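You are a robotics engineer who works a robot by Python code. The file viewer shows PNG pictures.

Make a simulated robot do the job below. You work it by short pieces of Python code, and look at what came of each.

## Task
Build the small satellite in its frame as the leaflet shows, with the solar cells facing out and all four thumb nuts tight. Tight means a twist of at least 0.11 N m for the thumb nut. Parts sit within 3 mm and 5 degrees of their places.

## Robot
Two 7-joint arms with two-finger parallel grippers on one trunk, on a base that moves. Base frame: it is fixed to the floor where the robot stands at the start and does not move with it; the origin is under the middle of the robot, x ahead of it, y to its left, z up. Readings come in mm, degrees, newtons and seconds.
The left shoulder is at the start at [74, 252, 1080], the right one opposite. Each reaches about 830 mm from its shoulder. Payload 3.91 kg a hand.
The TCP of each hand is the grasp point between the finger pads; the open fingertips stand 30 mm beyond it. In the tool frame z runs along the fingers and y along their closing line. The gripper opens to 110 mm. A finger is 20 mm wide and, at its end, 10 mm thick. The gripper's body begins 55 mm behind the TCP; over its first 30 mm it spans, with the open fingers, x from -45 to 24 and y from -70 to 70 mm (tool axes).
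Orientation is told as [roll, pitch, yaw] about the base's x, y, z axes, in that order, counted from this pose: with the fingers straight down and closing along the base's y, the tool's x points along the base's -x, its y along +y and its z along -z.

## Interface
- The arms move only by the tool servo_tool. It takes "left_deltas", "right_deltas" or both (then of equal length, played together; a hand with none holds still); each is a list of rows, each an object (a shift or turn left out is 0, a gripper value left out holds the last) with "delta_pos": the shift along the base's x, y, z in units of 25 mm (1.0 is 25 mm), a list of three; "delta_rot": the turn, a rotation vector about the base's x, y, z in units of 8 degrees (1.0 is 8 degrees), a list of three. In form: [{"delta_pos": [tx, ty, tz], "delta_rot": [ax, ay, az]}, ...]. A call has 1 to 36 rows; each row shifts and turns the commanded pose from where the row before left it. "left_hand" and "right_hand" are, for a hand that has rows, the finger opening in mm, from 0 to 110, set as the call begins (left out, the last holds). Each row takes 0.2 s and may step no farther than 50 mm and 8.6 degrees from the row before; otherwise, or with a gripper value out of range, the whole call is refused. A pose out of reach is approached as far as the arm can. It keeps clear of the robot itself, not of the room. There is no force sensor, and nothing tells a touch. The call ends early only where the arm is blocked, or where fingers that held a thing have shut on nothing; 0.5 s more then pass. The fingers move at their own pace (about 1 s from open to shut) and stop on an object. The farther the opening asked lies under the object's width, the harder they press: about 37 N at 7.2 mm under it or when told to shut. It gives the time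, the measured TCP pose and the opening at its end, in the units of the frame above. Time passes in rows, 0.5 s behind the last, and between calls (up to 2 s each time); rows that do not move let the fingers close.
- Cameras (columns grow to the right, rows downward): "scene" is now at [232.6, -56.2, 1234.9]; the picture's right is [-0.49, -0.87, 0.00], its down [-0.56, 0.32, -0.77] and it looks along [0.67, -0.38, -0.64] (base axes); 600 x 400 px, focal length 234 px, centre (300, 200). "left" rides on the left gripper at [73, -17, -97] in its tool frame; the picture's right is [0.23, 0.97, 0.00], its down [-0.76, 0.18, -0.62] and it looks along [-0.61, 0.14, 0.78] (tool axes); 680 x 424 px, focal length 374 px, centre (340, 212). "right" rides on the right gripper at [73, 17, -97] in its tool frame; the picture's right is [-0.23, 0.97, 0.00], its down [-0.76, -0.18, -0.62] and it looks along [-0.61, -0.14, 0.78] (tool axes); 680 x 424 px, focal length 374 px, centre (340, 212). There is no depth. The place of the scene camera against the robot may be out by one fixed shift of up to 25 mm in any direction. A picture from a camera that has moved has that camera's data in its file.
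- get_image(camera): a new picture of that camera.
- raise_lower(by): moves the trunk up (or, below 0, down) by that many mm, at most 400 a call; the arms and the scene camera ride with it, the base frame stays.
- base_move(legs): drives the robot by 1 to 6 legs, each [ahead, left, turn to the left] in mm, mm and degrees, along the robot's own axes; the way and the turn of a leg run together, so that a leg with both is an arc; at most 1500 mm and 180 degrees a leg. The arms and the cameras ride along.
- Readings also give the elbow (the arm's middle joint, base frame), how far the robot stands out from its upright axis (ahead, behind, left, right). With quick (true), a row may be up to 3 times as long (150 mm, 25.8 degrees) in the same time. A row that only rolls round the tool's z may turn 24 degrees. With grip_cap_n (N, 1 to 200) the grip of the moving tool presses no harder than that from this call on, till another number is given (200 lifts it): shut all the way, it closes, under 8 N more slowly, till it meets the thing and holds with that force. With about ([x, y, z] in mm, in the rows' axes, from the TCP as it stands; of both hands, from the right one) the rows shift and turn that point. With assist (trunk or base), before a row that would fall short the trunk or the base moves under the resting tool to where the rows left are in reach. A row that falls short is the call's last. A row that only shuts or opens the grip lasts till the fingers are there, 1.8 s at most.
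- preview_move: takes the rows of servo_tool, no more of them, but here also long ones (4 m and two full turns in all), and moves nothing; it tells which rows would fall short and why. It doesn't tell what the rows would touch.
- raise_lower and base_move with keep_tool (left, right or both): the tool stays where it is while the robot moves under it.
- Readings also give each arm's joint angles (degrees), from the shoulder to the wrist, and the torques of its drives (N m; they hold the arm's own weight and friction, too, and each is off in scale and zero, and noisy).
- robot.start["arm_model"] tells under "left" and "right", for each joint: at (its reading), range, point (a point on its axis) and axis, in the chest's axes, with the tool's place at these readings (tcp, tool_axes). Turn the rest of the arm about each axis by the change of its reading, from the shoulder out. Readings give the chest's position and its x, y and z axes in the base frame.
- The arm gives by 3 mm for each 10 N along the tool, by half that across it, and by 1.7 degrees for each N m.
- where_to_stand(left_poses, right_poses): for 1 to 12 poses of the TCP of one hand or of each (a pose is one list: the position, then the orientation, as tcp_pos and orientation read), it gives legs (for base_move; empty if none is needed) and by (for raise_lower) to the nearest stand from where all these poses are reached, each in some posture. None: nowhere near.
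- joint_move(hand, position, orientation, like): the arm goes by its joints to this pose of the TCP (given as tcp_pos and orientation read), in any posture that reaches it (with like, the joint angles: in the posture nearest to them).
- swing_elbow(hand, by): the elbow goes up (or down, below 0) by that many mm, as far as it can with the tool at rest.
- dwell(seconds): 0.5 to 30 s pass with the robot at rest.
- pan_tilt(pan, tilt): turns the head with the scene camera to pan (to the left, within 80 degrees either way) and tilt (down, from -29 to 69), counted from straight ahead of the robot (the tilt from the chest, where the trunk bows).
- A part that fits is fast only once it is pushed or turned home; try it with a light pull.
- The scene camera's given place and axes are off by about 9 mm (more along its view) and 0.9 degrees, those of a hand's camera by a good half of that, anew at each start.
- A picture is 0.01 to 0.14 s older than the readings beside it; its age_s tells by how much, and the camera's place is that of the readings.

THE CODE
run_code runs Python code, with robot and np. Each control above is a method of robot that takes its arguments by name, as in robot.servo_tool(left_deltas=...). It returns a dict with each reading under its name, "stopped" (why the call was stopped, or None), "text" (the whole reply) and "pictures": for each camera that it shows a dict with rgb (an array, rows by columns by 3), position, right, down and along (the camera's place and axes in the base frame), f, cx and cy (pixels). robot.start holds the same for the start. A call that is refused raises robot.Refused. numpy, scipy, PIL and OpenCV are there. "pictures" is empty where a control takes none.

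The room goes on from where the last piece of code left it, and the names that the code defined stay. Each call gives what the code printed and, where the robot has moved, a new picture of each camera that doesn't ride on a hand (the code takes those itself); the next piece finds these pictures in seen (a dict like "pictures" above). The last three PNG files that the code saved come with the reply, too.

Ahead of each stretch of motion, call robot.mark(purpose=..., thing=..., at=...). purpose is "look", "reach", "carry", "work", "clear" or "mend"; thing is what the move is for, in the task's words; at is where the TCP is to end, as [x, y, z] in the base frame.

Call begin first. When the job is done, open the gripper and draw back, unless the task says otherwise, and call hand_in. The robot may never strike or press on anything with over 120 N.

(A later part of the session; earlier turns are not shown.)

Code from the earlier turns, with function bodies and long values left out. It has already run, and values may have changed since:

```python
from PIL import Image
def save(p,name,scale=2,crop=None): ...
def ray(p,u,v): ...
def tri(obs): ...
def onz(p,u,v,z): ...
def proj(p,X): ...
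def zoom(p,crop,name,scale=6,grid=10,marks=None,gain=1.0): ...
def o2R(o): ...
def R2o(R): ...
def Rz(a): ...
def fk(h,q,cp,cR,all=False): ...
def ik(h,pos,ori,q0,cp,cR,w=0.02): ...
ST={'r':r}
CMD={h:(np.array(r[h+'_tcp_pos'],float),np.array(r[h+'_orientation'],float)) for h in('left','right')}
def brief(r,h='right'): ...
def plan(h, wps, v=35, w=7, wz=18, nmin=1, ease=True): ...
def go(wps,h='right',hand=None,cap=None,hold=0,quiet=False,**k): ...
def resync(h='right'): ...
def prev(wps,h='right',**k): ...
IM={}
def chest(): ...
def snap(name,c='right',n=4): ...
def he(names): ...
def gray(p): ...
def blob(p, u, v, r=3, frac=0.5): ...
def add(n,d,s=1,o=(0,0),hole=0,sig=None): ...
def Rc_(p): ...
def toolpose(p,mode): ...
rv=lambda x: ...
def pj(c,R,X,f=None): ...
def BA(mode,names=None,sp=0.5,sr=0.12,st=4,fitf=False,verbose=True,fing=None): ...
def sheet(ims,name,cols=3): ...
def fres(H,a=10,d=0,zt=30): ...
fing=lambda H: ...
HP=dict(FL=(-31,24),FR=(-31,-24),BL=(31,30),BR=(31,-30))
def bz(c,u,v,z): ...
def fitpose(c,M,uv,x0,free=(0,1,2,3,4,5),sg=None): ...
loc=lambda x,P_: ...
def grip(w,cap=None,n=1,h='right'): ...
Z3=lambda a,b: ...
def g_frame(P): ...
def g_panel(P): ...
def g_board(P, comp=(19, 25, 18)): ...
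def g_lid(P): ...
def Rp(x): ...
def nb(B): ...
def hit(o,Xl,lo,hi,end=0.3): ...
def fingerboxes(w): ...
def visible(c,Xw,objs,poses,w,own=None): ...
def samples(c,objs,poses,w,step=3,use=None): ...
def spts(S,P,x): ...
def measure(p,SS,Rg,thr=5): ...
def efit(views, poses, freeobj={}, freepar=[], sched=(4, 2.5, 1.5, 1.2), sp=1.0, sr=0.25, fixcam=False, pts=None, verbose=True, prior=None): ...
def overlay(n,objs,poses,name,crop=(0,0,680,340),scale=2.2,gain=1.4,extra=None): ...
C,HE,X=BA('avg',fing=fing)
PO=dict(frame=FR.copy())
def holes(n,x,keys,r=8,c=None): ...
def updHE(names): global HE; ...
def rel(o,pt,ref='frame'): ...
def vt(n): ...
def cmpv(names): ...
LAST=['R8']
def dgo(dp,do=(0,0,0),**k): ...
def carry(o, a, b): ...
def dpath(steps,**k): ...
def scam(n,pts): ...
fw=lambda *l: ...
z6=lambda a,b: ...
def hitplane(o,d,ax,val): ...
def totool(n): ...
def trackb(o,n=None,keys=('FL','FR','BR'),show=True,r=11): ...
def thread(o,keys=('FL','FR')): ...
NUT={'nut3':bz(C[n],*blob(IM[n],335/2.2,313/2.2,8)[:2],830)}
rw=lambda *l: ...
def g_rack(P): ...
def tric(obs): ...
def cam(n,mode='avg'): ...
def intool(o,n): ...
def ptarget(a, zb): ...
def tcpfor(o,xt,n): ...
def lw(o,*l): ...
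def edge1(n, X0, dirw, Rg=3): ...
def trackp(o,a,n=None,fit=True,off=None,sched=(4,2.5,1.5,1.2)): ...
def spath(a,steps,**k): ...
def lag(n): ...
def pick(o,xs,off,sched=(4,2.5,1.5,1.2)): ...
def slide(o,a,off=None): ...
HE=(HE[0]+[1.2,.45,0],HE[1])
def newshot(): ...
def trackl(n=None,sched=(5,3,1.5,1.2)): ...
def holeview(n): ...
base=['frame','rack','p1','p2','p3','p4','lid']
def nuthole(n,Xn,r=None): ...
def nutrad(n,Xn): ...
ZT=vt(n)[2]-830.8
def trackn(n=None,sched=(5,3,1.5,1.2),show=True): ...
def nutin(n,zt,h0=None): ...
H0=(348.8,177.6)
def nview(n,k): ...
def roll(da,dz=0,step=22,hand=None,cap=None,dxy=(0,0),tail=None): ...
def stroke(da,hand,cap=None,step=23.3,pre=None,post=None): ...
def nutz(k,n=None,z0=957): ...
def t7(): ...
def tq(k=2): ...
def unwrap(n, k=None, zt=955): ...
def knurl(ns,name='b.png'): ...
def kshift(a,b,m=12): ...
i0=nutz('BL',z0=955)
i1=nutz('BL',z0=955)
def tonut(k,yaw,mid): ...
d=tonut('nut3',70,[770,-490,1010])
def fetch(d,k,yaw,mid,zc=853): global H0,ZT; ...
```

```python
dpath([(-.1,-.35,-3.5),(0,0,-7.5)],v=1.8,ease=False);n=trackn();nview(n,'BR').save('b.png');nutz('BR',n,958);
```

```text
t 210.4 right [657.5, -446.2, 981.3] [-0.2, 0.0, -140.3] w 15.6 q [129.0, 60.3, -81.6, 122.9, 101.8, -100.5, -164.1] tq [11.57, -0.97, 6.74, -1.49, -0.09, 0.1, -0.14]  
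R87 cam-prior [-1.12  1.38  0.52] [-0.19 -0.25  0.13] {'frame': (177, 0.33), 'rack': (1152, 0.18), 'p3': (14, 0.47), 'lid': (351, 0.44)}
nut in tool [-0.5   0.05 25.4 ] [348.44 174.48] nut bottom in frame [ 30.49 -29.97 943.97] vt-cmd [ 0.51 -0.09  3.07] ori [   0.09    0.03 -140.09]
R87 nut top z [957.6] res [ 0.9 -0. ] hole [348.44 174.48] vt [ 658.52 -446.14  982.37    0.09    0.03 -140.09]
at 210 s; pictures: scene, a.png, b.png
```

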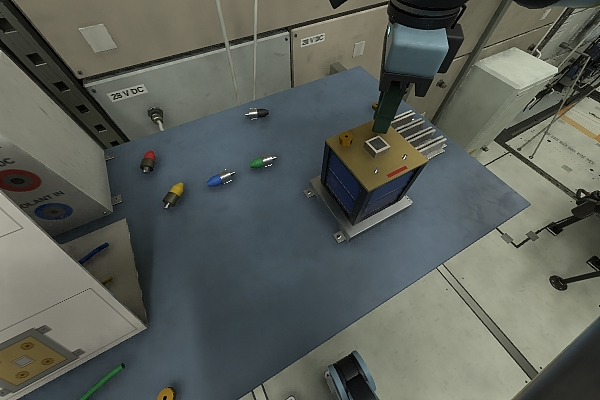

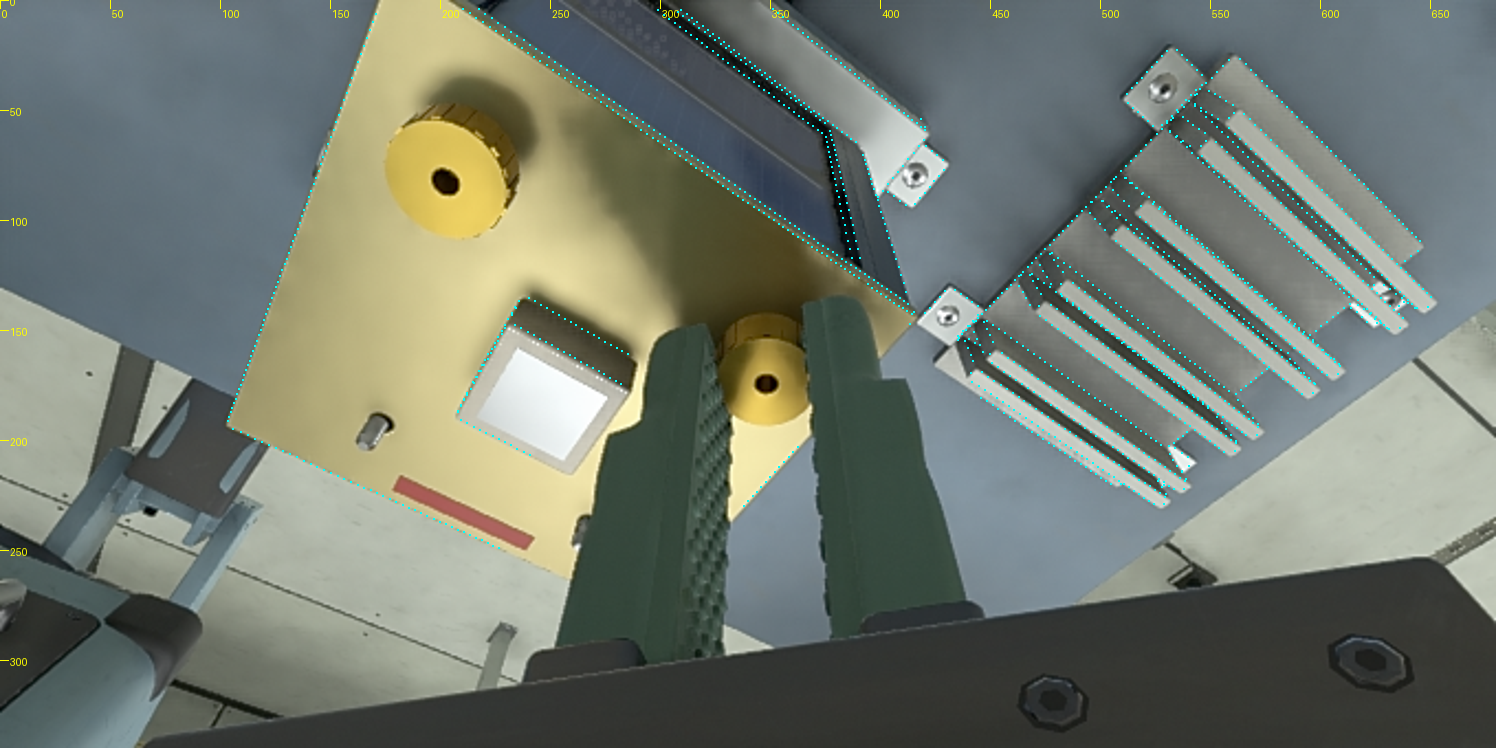

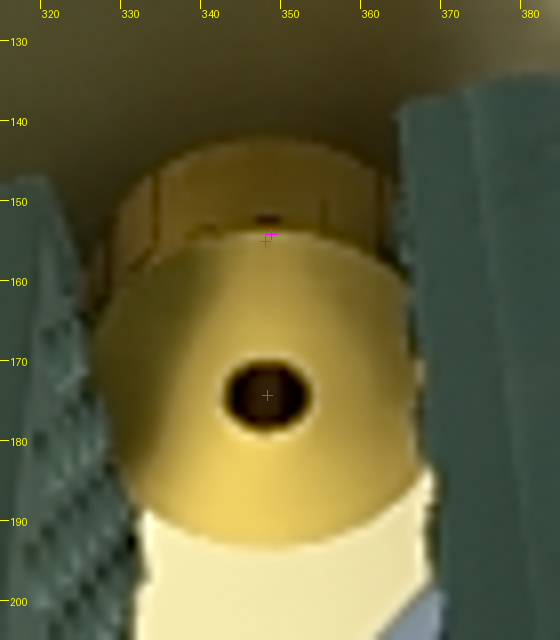

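```python
robot.mark(purpose='work',thing='thumb nut',at=fw(31,-30,978).tolist())
I=[]
stroke(-330,None,pre=[0,0,-.9]);I.append(nutz('BR',z0=957))
for i in range(3):
    stroke(330,22,post=[0,0,-.6 if i else -.3]);I.append(nutz('BR',z0=957-.6*i))
    stroke(-330,0);I.append(nutz('BR',z0=956.4-.6*i))
    if t7()>0.06 or ST['r']['right_width']>16.4: break
sheet(I,'a.png',4)
```

```text
t 214.0 right [657.1, -446.2, 980.7] [-0.1, -0.2, -110.2] w 15.6 q [144.9, 60.0, -100.7, 122.9, 105.4, -92.2, 164.0] tq [11.58, -2.99, 6.25, -1.41, 0.06, 0.49, -0.03]  
R88 nut top z [956.46] res [ 0.2 -0. ] hole [348.3  174.65] vt [ 658.84 -446.12  981.56   -0.04   -0.3  -110.06]
t 218.0 right [658.4, -446.8, 979.4] [-0.1, -0.1, -139.8] w 21.8 q [128.4, 60.3, -81.2, 123.1, 101.5, -100.6, -164.3] tq [12.41, -0.63, 6.53, -1.39, -0.2, 0.08, 0.01]  
R89 nut top z [957.02] res [ 0.8 -0. ] hole [349.09 175.11] vt [ 658.21 -446.01  980.98    0.19   -0.04 -139.76]
t 222.1 right [657.3, -446.3, 980.7] [-0.2, 0.1, -109.9] w 16.4 q [143.9, 60.3, -99.7, 123.1, 105.0, -92.3, 163.9] tq [12.47, -2.45, 6.86, -2.04, 0.06, -0.02, -0.04]  
R90 nut top z [955.82] res [ 0.2 -0. ] hole [348.27 175.54] vt [ 658.73 -446.37  980.02   -0.06   -0.09 -109.83]
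t 226.0 right [658.7, -445.7, 979.6] [-0.2, -0.1, -140.0] w 21.1 q [129.0, 60.2, -82.0, 123.0, 101.6, -100.2, -164.3] tq [12.16, -0.58, 6.94, -1.11, -0.08, 0.05, -0.08]  
R91 nut top z [956.34] res [ 0.9 -0. ] hole [348.68 177.52] vt [ 658.99 -445.78  979.83    0.12   -0.04 -139.79]
t 229.9 right [657.8, -444.6, 978.8] [0.1, -0.1, -110.0] w 16.8 q [142.7, 60.3, -98.6, 123.3, 104.4, -92.8, 164.3] tq [13.15, -2.15, 7.72, -2.03, -0.19, -0.08, -0.09]  
R92 nut top z [955.16] res [ 0.4 -0. ] hole [348.58 177.35] vt [ 658.81 -445.62  979.05    0.19   -0.26 -109.85]
at 230 s; pictures: scene, a.png
```

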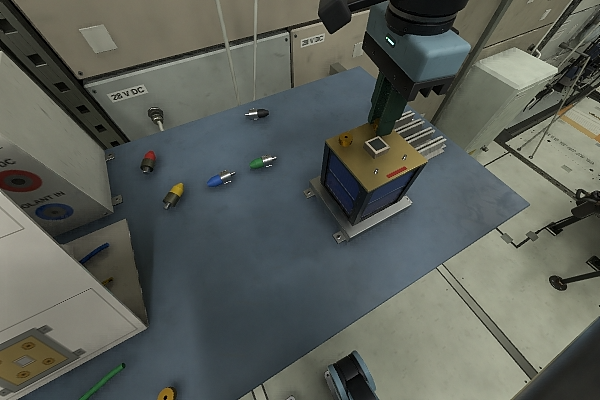

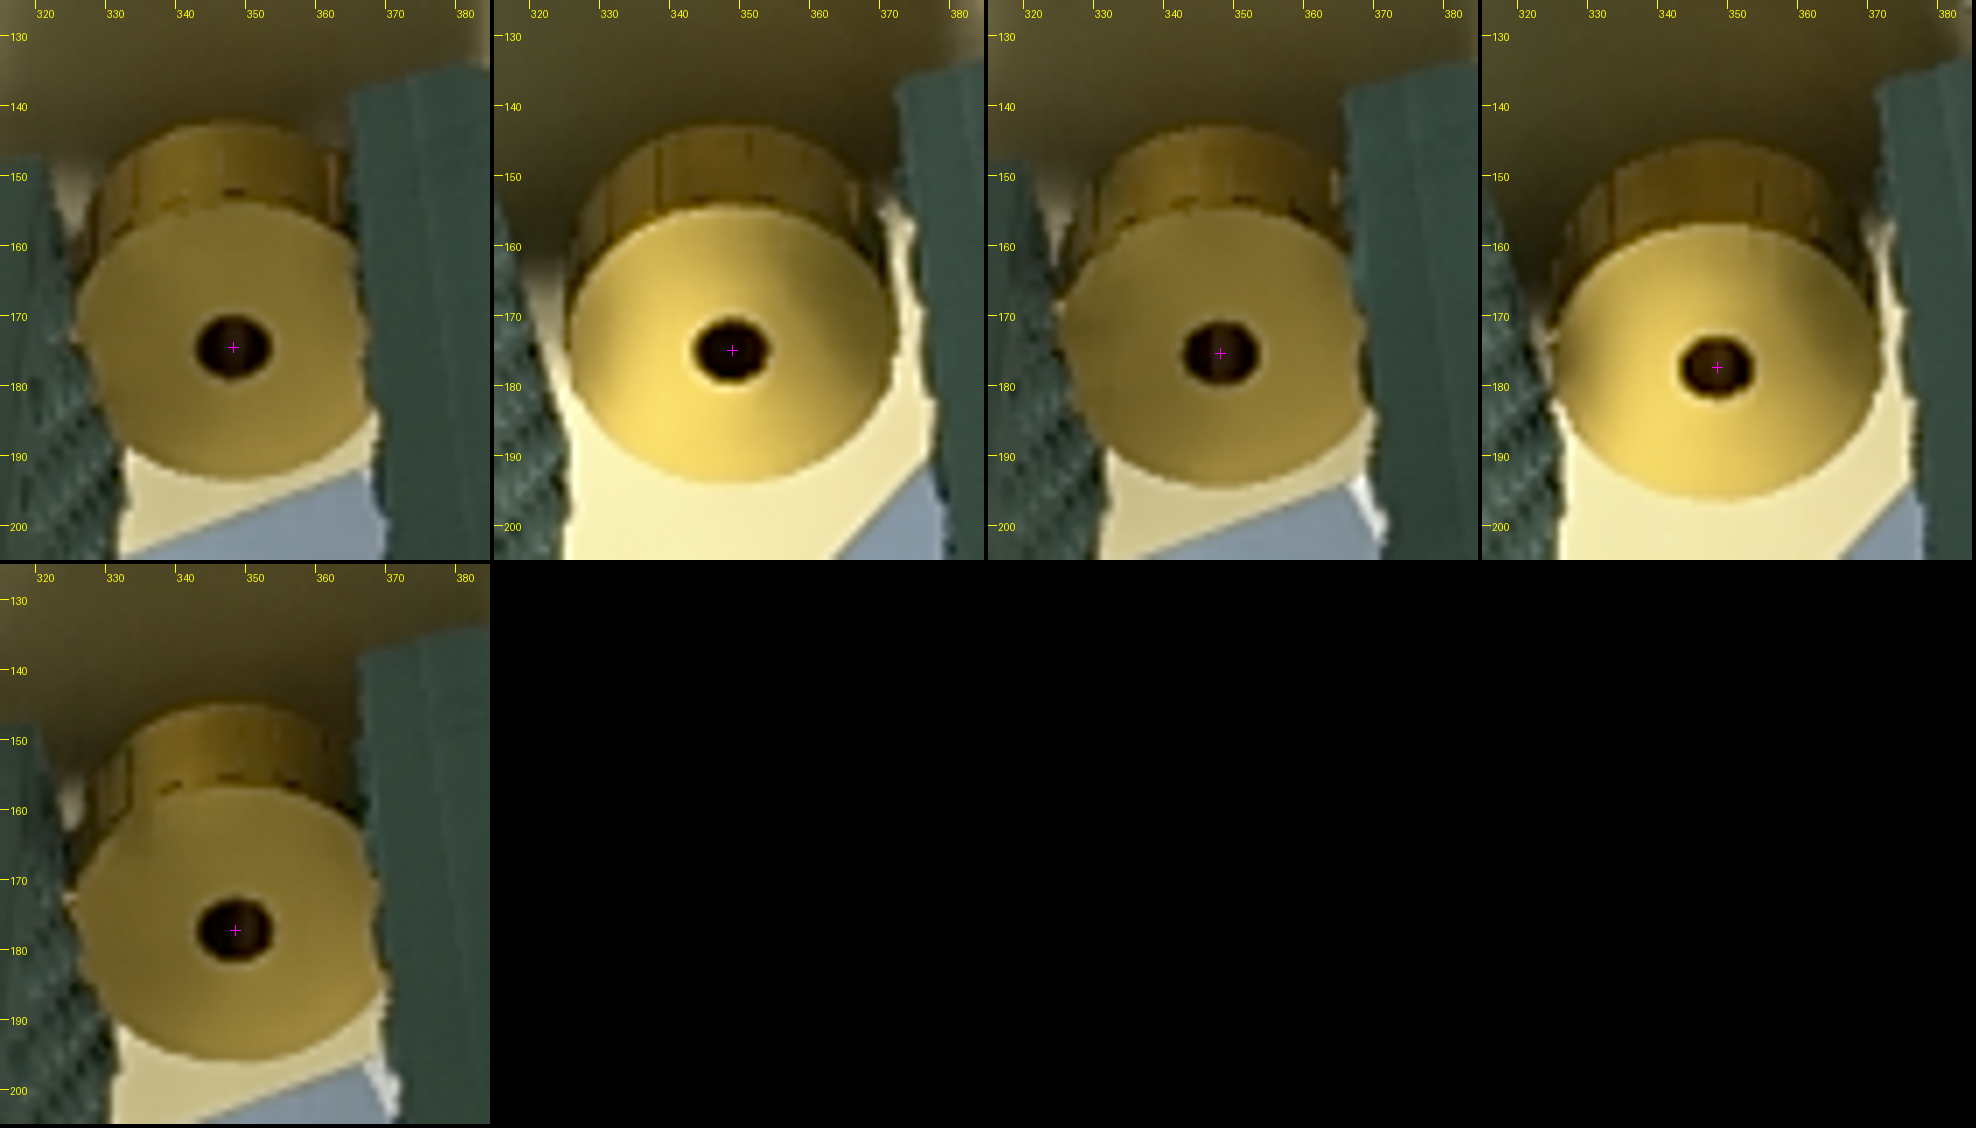

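```python
I=[]
stroke(330,22,post=[0,0,-.3]);I.append(nutz('BR',z0=955.7))
stroke(-330,0);I.append(nutz('BR',z0=955));sheet(I,'a.png',2)
```

```text
t 233.8 right [658.0, -444.9, 978.8] [0.1, -0.2, -139.8] w 21.4 q [129.2, 60.2, -82.4, 123.1, 101.5, -100.2, -164.2] tq [12.41, -0.43, 6.97, -1.36, -0.1, 0.07, -0.05]  
R93 nut top z [955.69] res [ 0.9 -0. ] hole [348.82 176.68] vt [ 658.63 -445.79  979.22    0.32   -0.18 -139.76]
t 238.4 right [657.3, -446.0, 978.3] [-0.3, 0.2, -110.0] w 15.6 q [143.3, 60.3, -99.0, 123.1, 105.0, -92.7, 164.1] tq [14.39, -2.96, 8.6, -2.22, -0.09, -0.23, -0.08]  
R94 nut top z [954.56] res [ 0.3 -0. ] hole [348.32 176.51] vt [ 658.87 -446.09  978.54   -0.15   -0.09 -109.95]
at 238 s; pictures: scene, a.png
```

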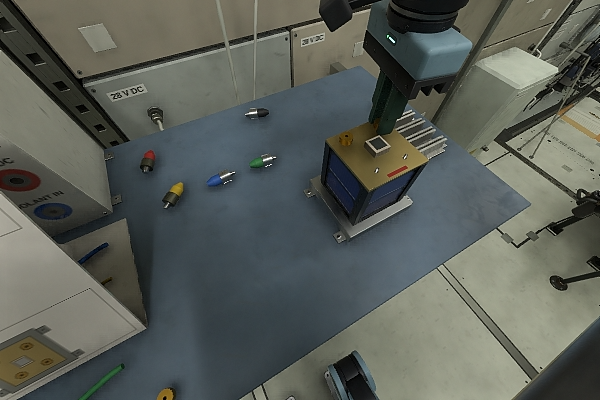

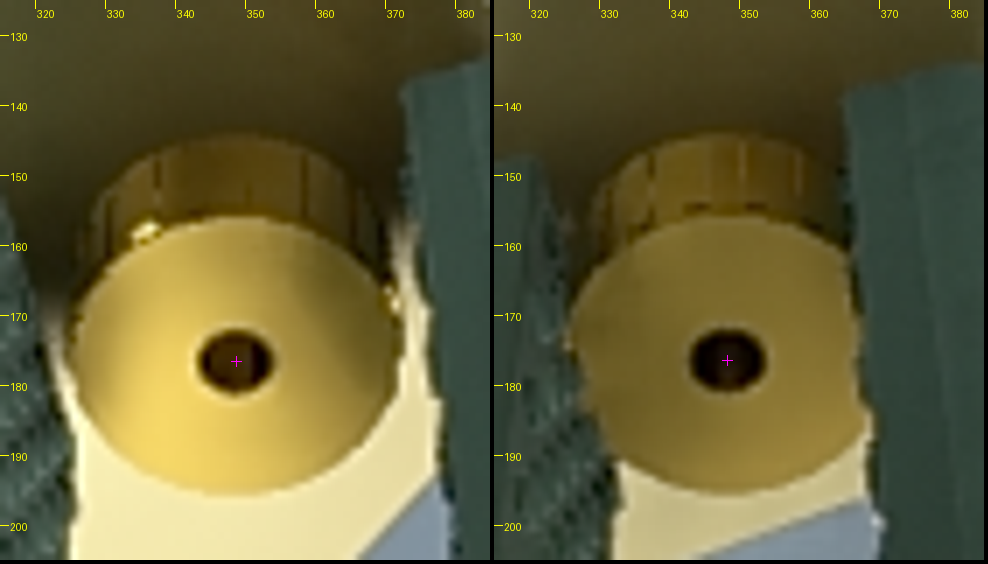

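```python
def finish(k,step=12,cap=26):
    first=True
    while ST['r']['right_joint angles'][6]+step<169:
        r=stroke(-step,None,cap=cap if first else None,step=6);first=False
        lagy=(r['right_orientation'][2]-CMD['right'][1][2]+180)%360-180;print('   twist',round(t7()+.085,2),'yaw lag',round(lagy,1))
        if t7()+.085>=0.18: return True
    return False
I=[]
stroke(200,22);I.append(nutz('BR',z0=955))
stroke(-110,0,step=15);I.append(nutz('BR',z0=955))
print(finish('BR'));I.append(nutz('BR',z0=955));sheet(I,'a.png',3)
```

```text
t 242.0 right [658.2, -445.9, 978.7] [0.0, 0.1, 90.0] w 21.7 q [133.8, 60.6, -87.9, 123.3, 102.4, -97.5, -34.7] tq [12.21, -0.63, 6.69, -1.18, -0.09, 0.03, -0.08]  
R95 nut top z [956.18] res [ 1.9 -0. ] hole [345.35 174.  ] vt [ 658.85 -444.89  978.62    0.21    0.2    90.21]
t 244.7 right [657.2, -446.8, 978.8] [-0.1, 0.1, -20.3] w 16.6 q [138.3, 60.5, -93.3, 123.2, 103.4, -95.2, 75.2] tq [12.87, -1.7, 7.54, -1.15, 0.63, 0.03, -0.05]  
R96 nut top z [954.67] res [-0.9 -0. ] hole [347.92 174.19] vt [ 659.52 -446.52  978.44   -0.3    -0.14  -20.34]
t 245.4 right [657.1, -446.8, 978.8] [-0.2, -0.2, -31.9] w 16.4 q [140.2, 60.4, -95.2, 123.3, 103.8, -94.5, 86.6] tq [13.02, -2.21, 7.61, -0.69, 0.45, 0.05, -0.01]  
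   twist 0.08 yaw lag 0.1
t 246.6 right [657.4, -445.4, 978.0] [-0.2, -0.3, -44.1] w 16.5 q [140.2, 60.4, -95.2, 123.3, 103.9, -94.5, 98.9] tq [14.63, -2.12, 8.86, -2.03, -0.1, -0.3, -0.08]  
   twist 0.01 yaw lag -0.1
t 247.5 right [657.6, -445.7, 978.4] [-0.2, -0.1, -55.8] w 15.7 q [141.2, 60.3, -96.7, 123.2, 104.2, -93.8, 110.3] tq [13.36, -2.1, 7.79, -2.08, -0.01, 0.09, -0.01]  
   twist 0.08 yaw lag 0.2
t 248.3 right [657.7, -445.8, 978.5] [-0.2, 0.0, -67.7] w 15.7 q [141.2, 60.3, -96.7, 123.1, 104.2, -93.8, 122.2] tq [13.6, -2.09, 7.7, -2.18, -0.01, 0.03, 0.14]  
   twist 0.23 yaw lag 0.3
True
R97 nut top z [954.42] res [-0.1  0. ] hole [347.99 174.24] vt [ 658.76 -446.46  979.4    -0.04   -0.13  -67.69]
at 248 s; pictures: scene, a.png
```

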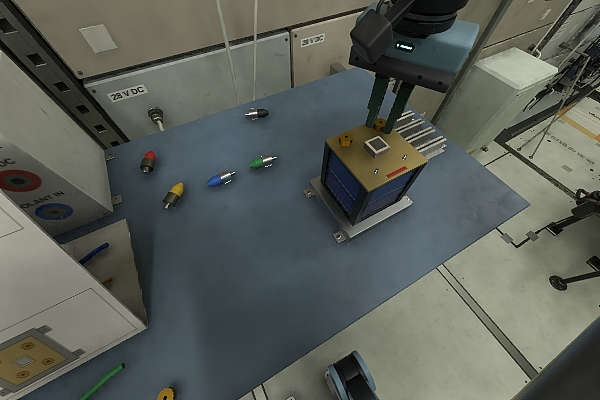

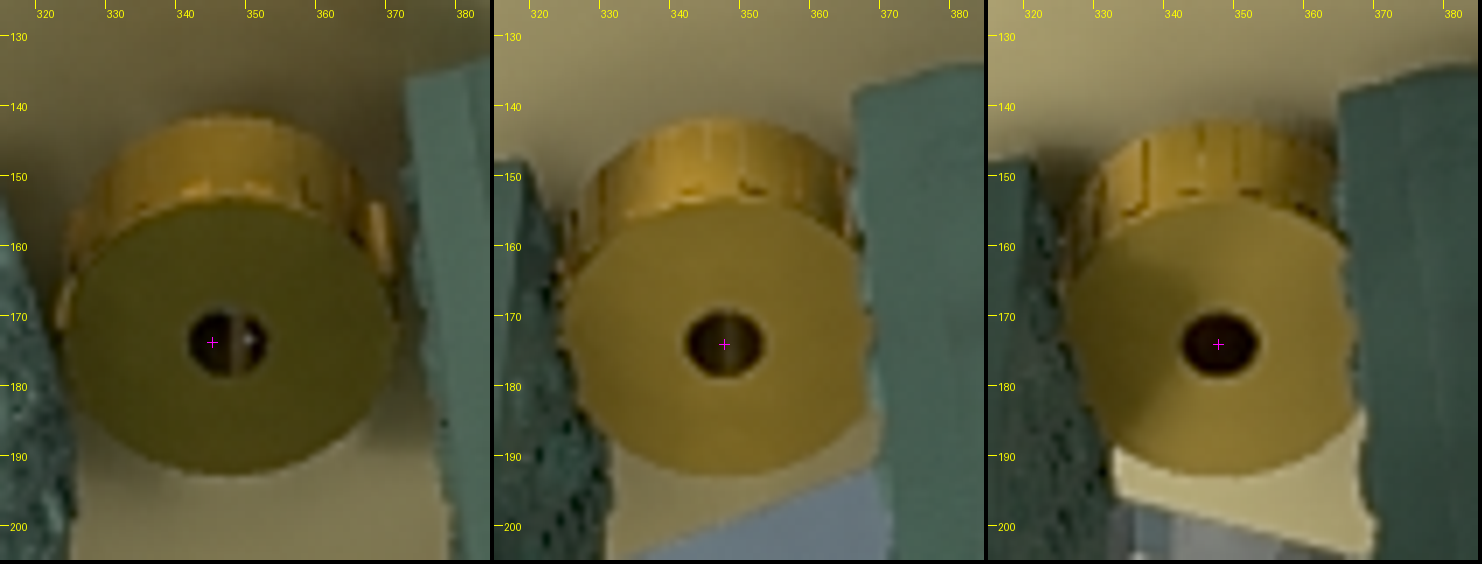

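```python
NUT['nut4'][2]=830.8
d=tonut('nut4',80,[730,-540,1005])
assert np.linalg.norm(d)<3
Image.open('a.png').save('c.png')
n=fetch(d,'FR',225,[725,-550,985],zc=852.5)
```

```text
27 rows: every row is in reach
t 249.4 right [657.9, -446.6, 978.4] [-0.2, -0.1, -67.8] w 20.5 q [141.2, 60.3, -96.7, 123.1, 104.2, -93.9, 122.2] tq [11.55, -2.29, 7.29, -1.44, -0.06, 0.06, -0.07]  
t 250.2 right [658.8, -445.7, 991.2] [-0.1, -0.1, -67.8] w 20.5 q [142.2, 60.0, -95.6, 122.5, 105.7, -95.2, 122.2] tq [11.98, -2.68, 6.74, -2.15, -0.04, 0.06, -0.16]  
t 255.7 right [785.2, -621.0, 881.5] [0.3, -0.1, 80.2] w 33.5 q [124.3, 57.4, -96.2, 80.8, 92.4, -86.9, -65.2] tq [15.66, -0.47, 7.63, -0.31, -0.02, -0.02, -0.08]  
nut [ 786.44 -622.77  830.8 ] off [-0.02 -1.34] rad 8.91999999999998
R98 [ 786.47 -621.44  881.41    0.23   -0.15   80.12] ('tcp', array([-1.27,  0.44,  0.09,  0.07,  0.05,  0.08])) ('cam', array([-1.33, -0.14, -0.69, -0.07, -0.05, -0.08])) ('cmd', array([-0.97,  0.04, -1.21, -0.23,  0.15, -0.12]))
t 256.7 right [785.1, -622.3, 853.0] [0.2, -0.1, 80.1] w 33.5 q [121.2, 57.4, -96.4, 80.5, 91.2, -83.9, -65.2] tq [16.5, 0.68, 7.81, -0.1, -0.16, -0.01, -0.03]  
t 258.3 right [785.2, -622.2, 853.2] [0.2, -0.1, 80.1] w 15.6 q [121.3, 57.4, -96.3, 80.5, 91.2, -83.9, -65.2] tq [16.22, 0.55, 7.47, -0.09, -0.03, -0.04, -0.11]  
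[ 0.16  0.09 23.21] [348.22 176.15]
22 rows: every row is in reach
t 263.2 right [595.7, -431.9, 989.3] [-0.3, 0.0, -135.1] w 15.6 q [134.7, 64.9, -83.2, 135.0, 108.0, -99.2, -161.4] tq [10.21, -0.72, 6.12, -1.9, 0.06, 0.06, 0.0]  
R100 cam-prior [-0.23  1.21  0.41] [-0.24 -0.04  0.06] {'rack': (890, 0.18), 'lid': (269, 0.2)}
nut in tool [ 0.2   0.1  23.21] [348.24 176.06] nut bottom in frame [-32.22 -23.56 954.52] vt-cmd [-0.03  0.12  2.63] ori [  -0.13   -0.21 -134.97]
at 263 s; pictures: scene, c.png, a.png, b.png
```

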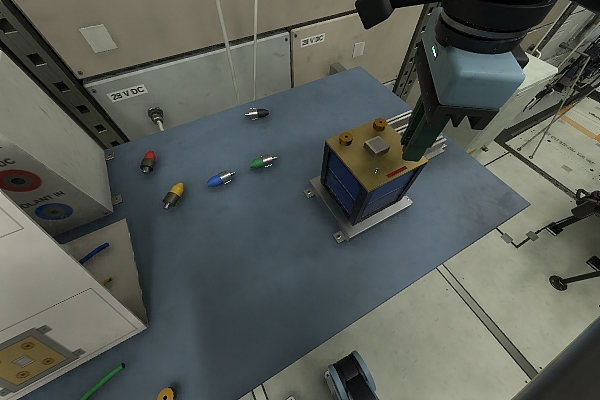

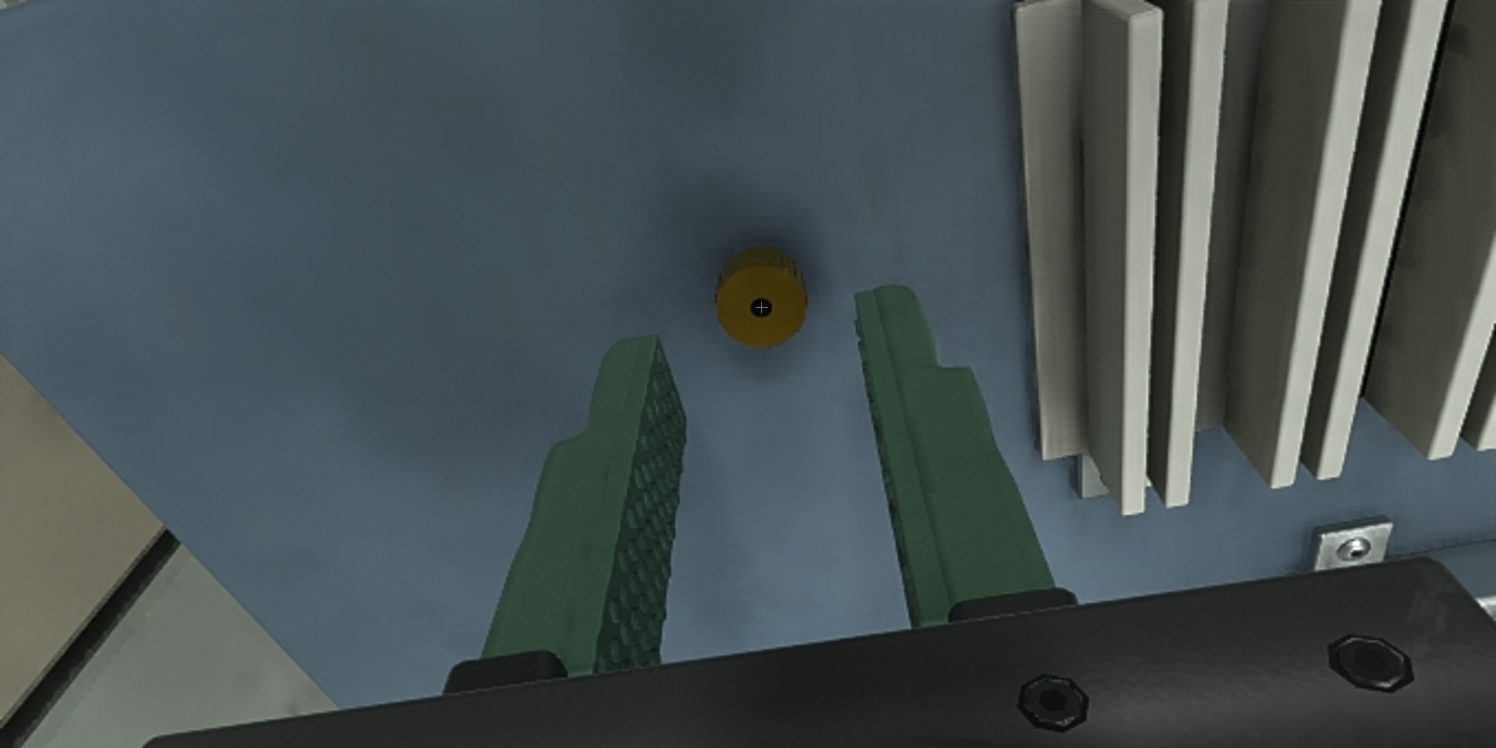

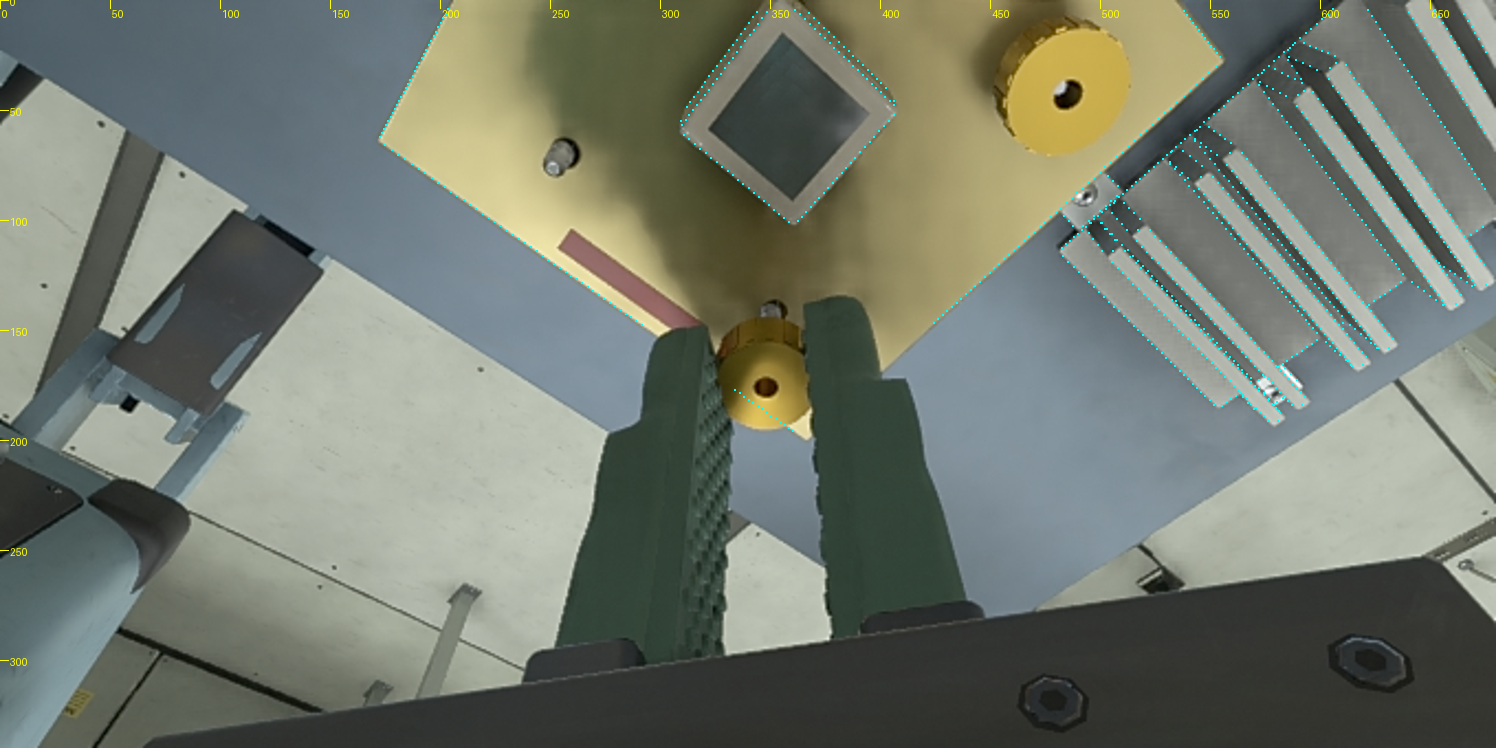

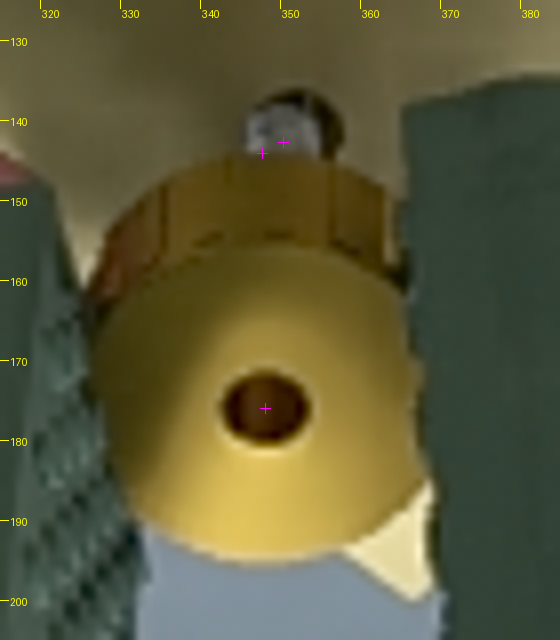

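```python
dpath([(.9,-.3,-3),(0,0,-8)],v=1.8,ease=False);n=trackn();I=[nutz('FR',n,958)]
assert vt(n)[2]-ZT<959 and lag(n)<4.5
robot.mark(purpose='work',thing='thumb nut',at=fw(-31,-24,979).tolist())
stroke(-330,None,pre=[0,0,-.7]);I.append(nutz('FR',z0=957));sheet(I,'b.png',2)
```

```text
t 264.8 right [596.0, -431.5, 981.3] [0.1, 0.1, -135.1] w 15.6 q [133.4, 65.2, -83.8, 135.6, 106.0, -98.3, -161.3] tq [8.01, -1.86, 5.11, -1.16, -0.05, -0.01, -0.06]  
R101 cam-prior [-0.4   0.78 -0.02] [-0.18 -0.03  0.06] {'rack': (926, 0.17), 'lid': (304, 0.18)}
nut in tool [ 0.47  0.26 23.21] [348.5  175.39] nut bottom in frame [-30.55 -23.44 945.09] vt-cmd [0.25 0.47 4.19] ori [   0.25   -0.08 -135.06]
R101 nut top z [956.98] res [ 0.5 -0. ] hole [348.5  175.39] vt [ 598.05 -431.74  981.3     0.25   -0.08 -135.06]
t 268.4 right [596.8, -432.6, 979.6] [-0.1, 0.1, -105.0] w 15.7 q [151.5, 64.7, -104.4, 135.5, 108.5, -90.3, 165.8] tq [9.42, -3.62, 5.18, -1.08, -0.13, 0.06, -0.04]  
R102 nut top z [956.35] res [ 0.3 -0. ] hole [348.33 175.69] vt [ 598.06 -431.88  980.63    0.01    0.04 -104.85]
at 268 s; pictures: scene, a.png, b.png
```

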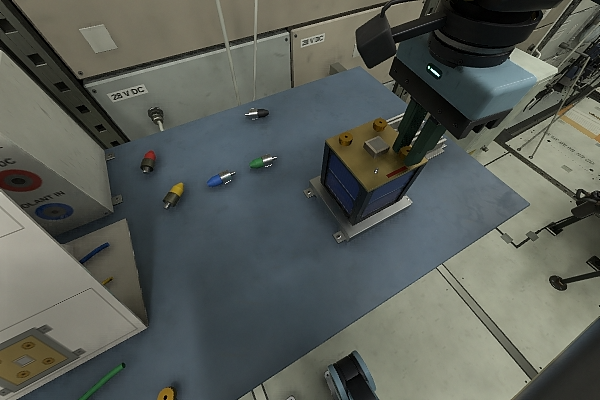

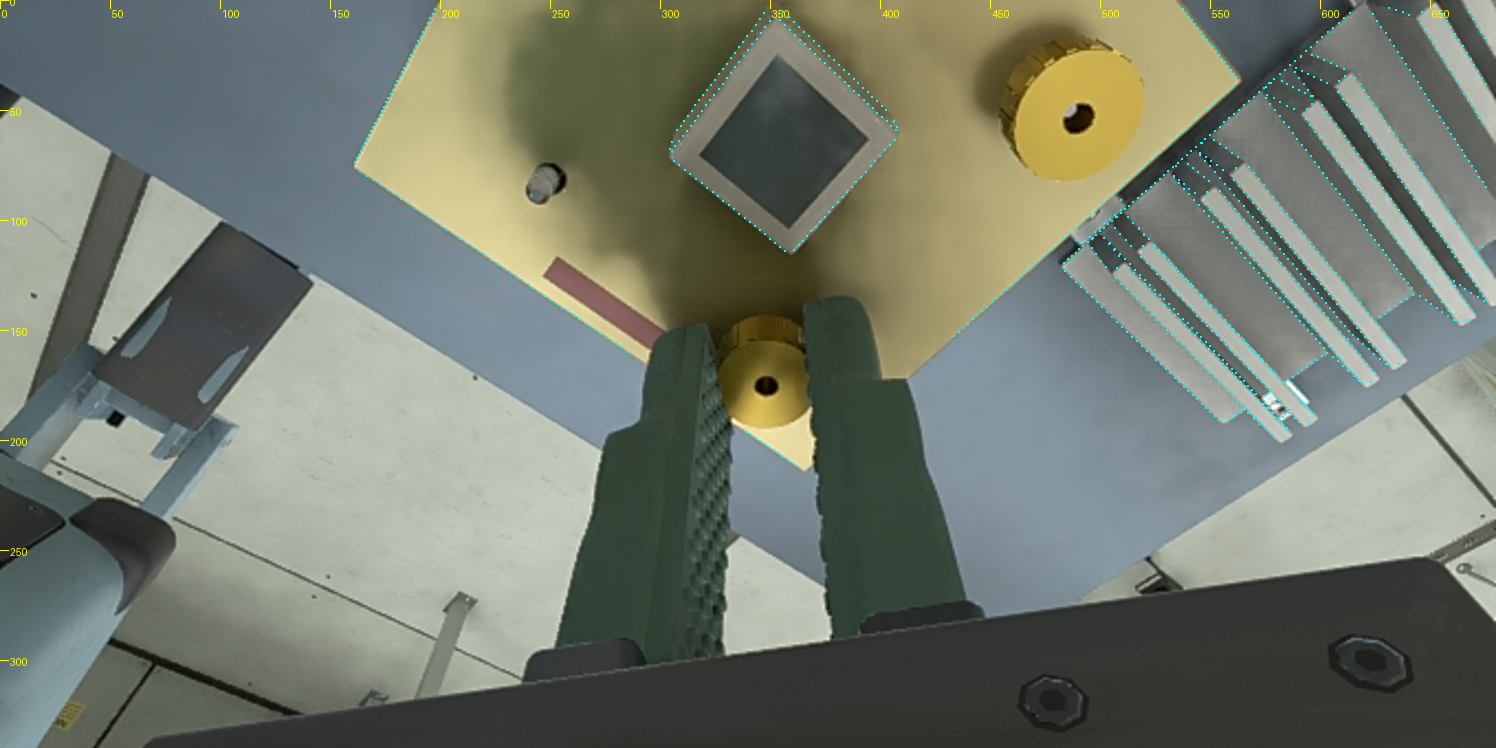

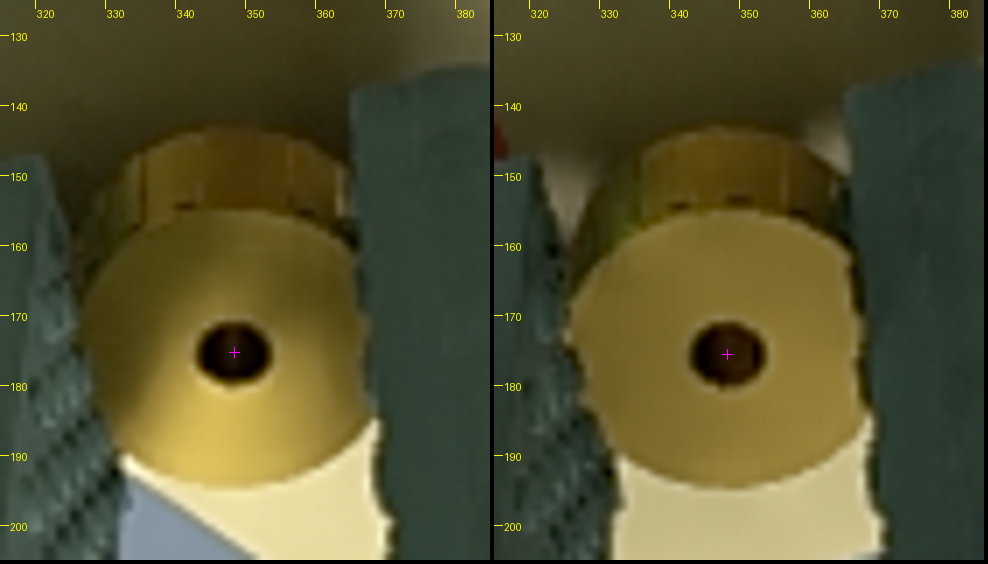

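```python
I=[]
for i,(u,dn) in enumerate([(7,5.5),(5.5,6.1),(6.1,6.7)]):
    stroke(330,22,pre=[0,0,u],post=[0,0,-dn]);I.append(nutz('FR',z0=956.5-.6*i))
    stroke(-330,0);I.append(nutz('FR',z0=956-.6*i))
    if t7()>0.08: break
sheet(I,'a.png',3)
```

```text
t 272.7 right [596.9, -432.9, 979.2] [-0.1, 0.1, -134.9] w 21.6 q [133.0, 65.2, -83.5, 135.5, 106.0, -98.4, -161.6] tq [10.6, -0.78, 6.39, -1.44, -0.02, -0.08, -0.09]  
R103 nut top z [956.39] res [ 0.4 -0. ] hole [347.6  176.18] vt [ 598.25 -432.15  980.01    0.03   -0.16 -134.95]
t 276.8 right [597.0, -431.4, 979.4] [-0.2, 0.1, -105.0] w 16.7 q [150.2, 64.8, -102.9, 135.5, 108.3, -90.8, 166.1] tq [10.46, -3.06, 6.36, -1.87, -0.13, 0.04, -0.1]  
R104 nut top z [955.69] res [ 0.3 -0. ] hole [348.22 175.84] vt [ 598.05 -432.05  979.6    -0.07    0.03 -104.85]
t 280.8 right [596.8, -431.6, 979.3] [0.2, 0.0, -134.9] w 21.5 q [131.4, 65.1, -81.9, 135.7, 105.5, -99.1, -161.2] tq [10.0, -1.08, 5.77, -1.68, -0.1, 0.0, -0.06]  
R105 nut top z [955.74] res [ 0.4 -0. ] hole [347.99 175.12] vt [ 597.92 -432.08  979.67    0.27   -0.29 -134.88]
t 285.4 right [597.2, -432.1, 978.0] [0.0, -0.2, -105.0] w 17.0 q [148.5, 64.9, -101.1, 135.7, 107.7, -91.6, 166.7] tq [12.07, -2.81, 7.86, -2.86, -0.05, -0.21, -0.15]  
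R106 nut top z [955.07] res [ 0.3 -0. ] hole [348.12 175.6 ] vt [ 597.94 -432.14  978.8     0.16   -0.26 -105.07]
t 290.6 right [597.1, -431.9, 977.5] [0.0, 0.2, -135.1] w 22.1 q [130.1, 65.2, -80.8, 135.8, 105.2, -99.1, -161.0] tq [9.93, -0.55, 6.01, -1.2, -0.15, 0.1, -0.12]  
R107 nut top z [955.09] res [ 0.4 -0. ] hole [348.7  176.44] vt [ 597.91 -431.87  978.39    0.12   -0.05 -135.05]
t 294.8 right [596.8, -431.8, 976.5] [-0.2, 0.1, -104.8] w 15.7 q [146.5, 65.2, -99.2, 135.7, 107.4, -92.1, 166.6] tq [10.43, -3.44, 6.8, -2.67, -0.08, -0.07, -0.19]  
R108 nut top z [954.42] res [ 0.2 -0. ] hole [348.25 176.67] vt [ 598.03 -432.12  977.66    0.03    0.04 -104.85]
at 295 s; pictures: scene, a.png
```

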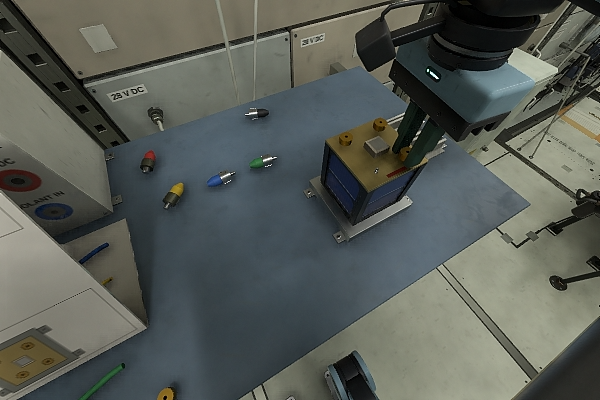

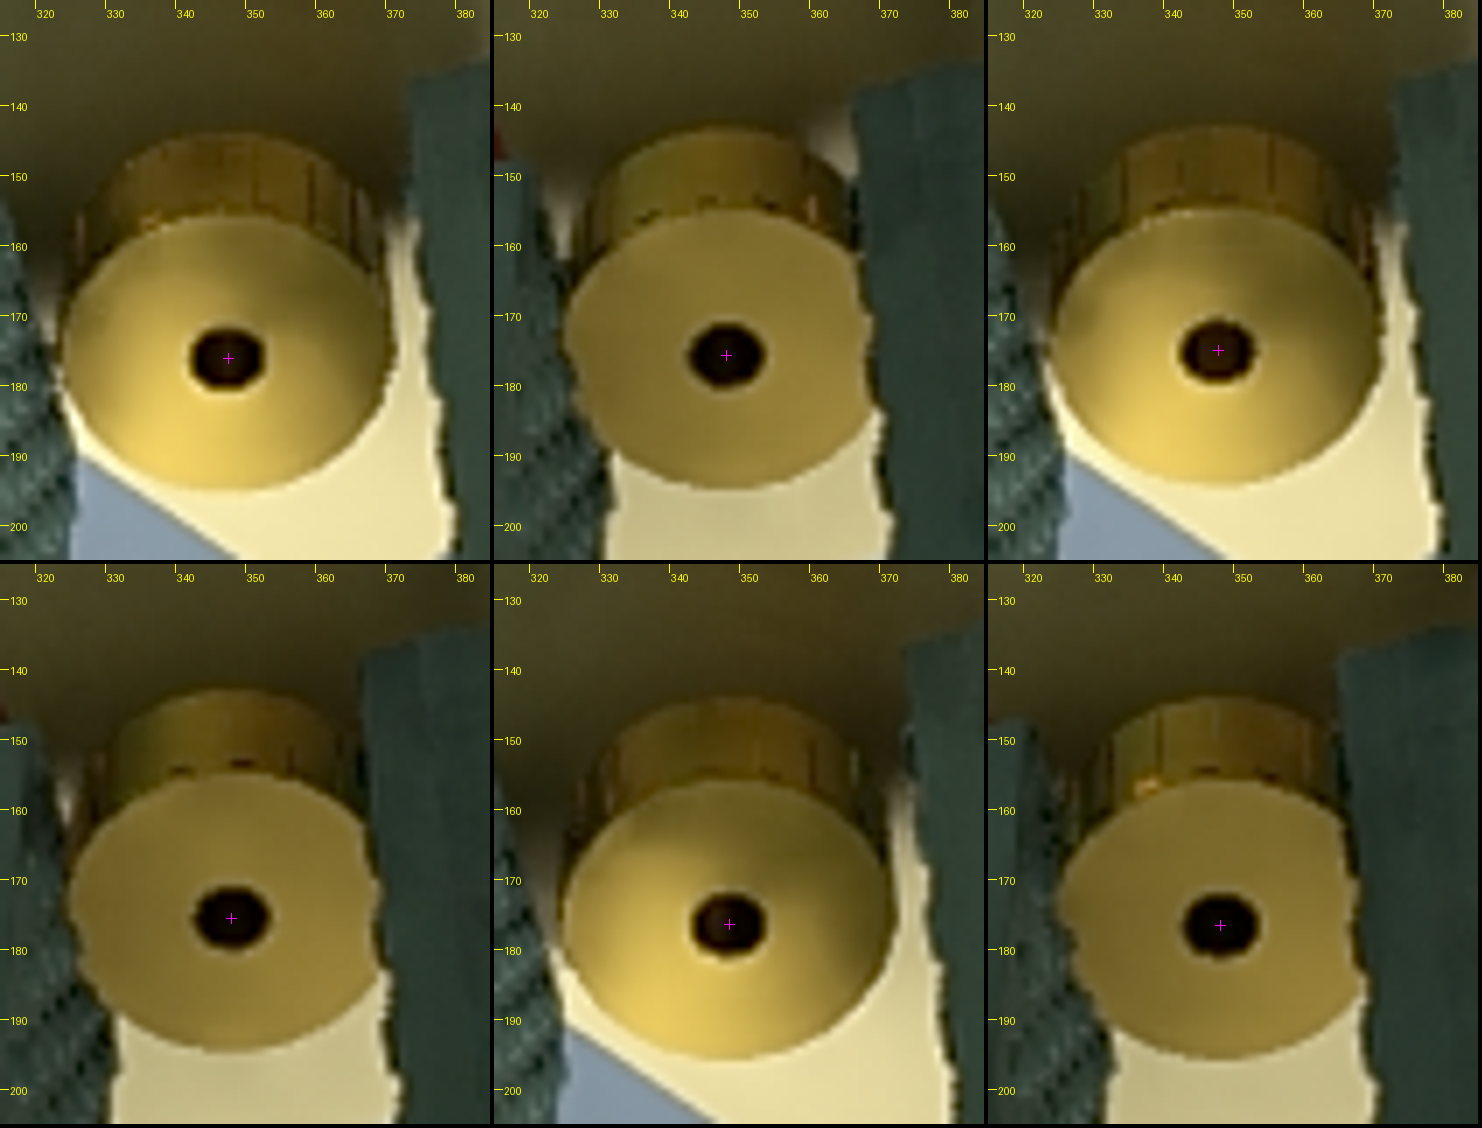

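```python
import inspect
robot.mark(purpose='work',thing='thumb nut',at=CMD['right'][0].tolist())
stroke(175,22,pre=[0,0,6.7],post=[0,0,-6.7])
stroke(-60,0,step=15)
print(t7())
nutz('FR',z0=955).save('a.png')
```

```text
t 297.7 right [597.2, -431.0, 978.9] [0.2, 0.1, 69.9] w 21.6 q [138.0, 65.3, -89.3, 135.5, 106.6, -96.1, -7.0] tq [10.57, -1.21, 5.97, -1.56, -0.05, 0.02, -0.05]  
t 299.6 right [597.0, -431.3, 978.9] [0.3, 0.1, 10.0] w 15.8 q [140.7, 65.4, -92.6, 135.6, 106.7, -94.6, 52.5] tq [10.33, -2.35, 6.22, -2.23, 0.02, -0.03, -0.05]  
-0.05
R109 nut top z [955.65] res [-0.3  0. ] hole [348.27 174.09] vt [ 599.03 -432.32  979.24    0.26    0.09   10.  ]
at 300 s; pictures: scene, a.png
```

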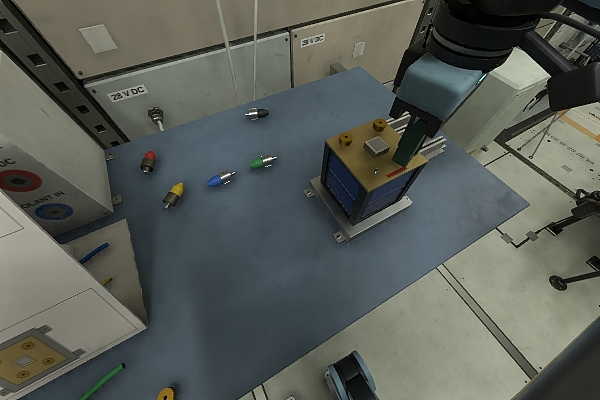

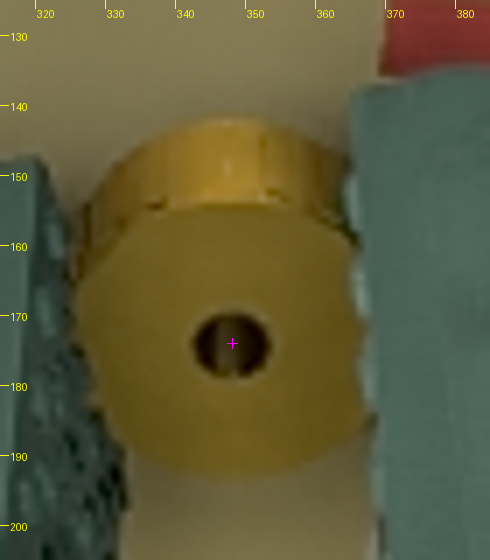

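```python
print(finish('FR'))
nutz('FR',z0=955).save('a.png')
```

```text
t 300.7 right [597.0, -431.3, 978.9] [0.1, 0.1, -2.0] w 15.7 q [140.7, 65.5, -92.6, 135.7, 106.6, -94.6, 64.3] tq [10.96, -2.71, 6.9, -2.12, -0.04, -0.04, -0.09]  
   twist -0.0 yaw lag 0.0
t 301.5 right [597.0, -431.4, 978.8] [0.2, 0.1, -13.8] w 15.7 q [140.7, 65.5, -92.6, 135.7, 106.6, -94.6, 76.3] tq [11.95, -1.61, 6.92, -2.3, -0.14, -0.11, -0.1]  
   twist -0.01 yaw lag 0.2
t 302.2 right [596.9, -431.4, 978.8] [0.2, 0.0, -26.0] w 15.7 q [142.6, 65.4, -94.5, 135.8, 106.9, -93.9, 88.3] tq [10.91, -2.97, 6.8, -1.86, 0.49, 0.05, -0.04]  
   twist 0.05 yaw lag 0.0
t 302.9 right [596.9, -431.5, 978.8] [0.3, -0.1, -37.8] w 15.7 q [142.7, 65.5, -94.6, 135.8, 106.8, -93.9, 100.1] tq [10.56, -2.93, 6.98, -2.1, 0.12, -0.15, -0.01]  
   twist 0.08 yaw lag 0.2
t 303.6 right [596.6, -432.2, 978.0] [0.2, 0.1, -50.1] w 15.7 q [144.5, 65.4, -96.5, 135.8, 107.1, -93.2, 112.1] tq [10.93, -2.2, 6.97, -2.44, -0.15, 0.1, -0.02]  
   twist 0.07 yaw lag -0.1
t 304.3 right [596.5, -432.2, 978.0] [0.2, 0.0, -61.6] w 15.7 q [144.5, 65.4, -96.5, 135.8, 107.1, -93.2, 123.7] tq [11.4, -2.45, 6.65, -2.79, -0.06, 0.02, 0.03]  
   twist 0.12 yaw lag 0.4
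t 305.2 right [596.5, -431.9, 978.0] [-0.1, -0.1, -73.6] w 15.8 q [144.5, 65.0, -96.6, 135.6, 107.3, -93.4, 135.7] tq [11.71, -3.32, 6.8, -3.11, -0.17, 0.4, 0.11]  
   twist 0.2 yaw lag 0.4
True
R110 nut top z [954.51] res [-0.6  0. ] hole [348.22 174.77] vt [ 598.35 -432.2   978.83   -0.24   -0.22  -73.38]
at 305 s; pictures: scene, a.png
```

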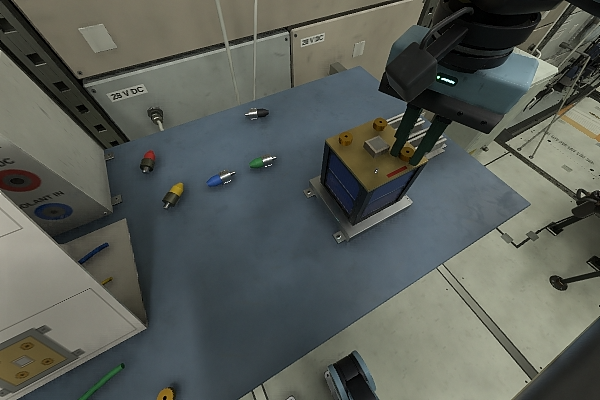

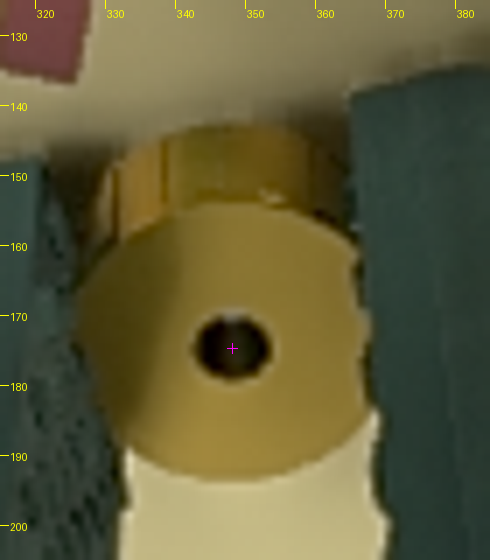

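```python
m=tq(2)
```

```text
t7 [0.11, -0.01, -0.01] mean twist 0.115 w 15.8
at 306 s; pictures: scene
```

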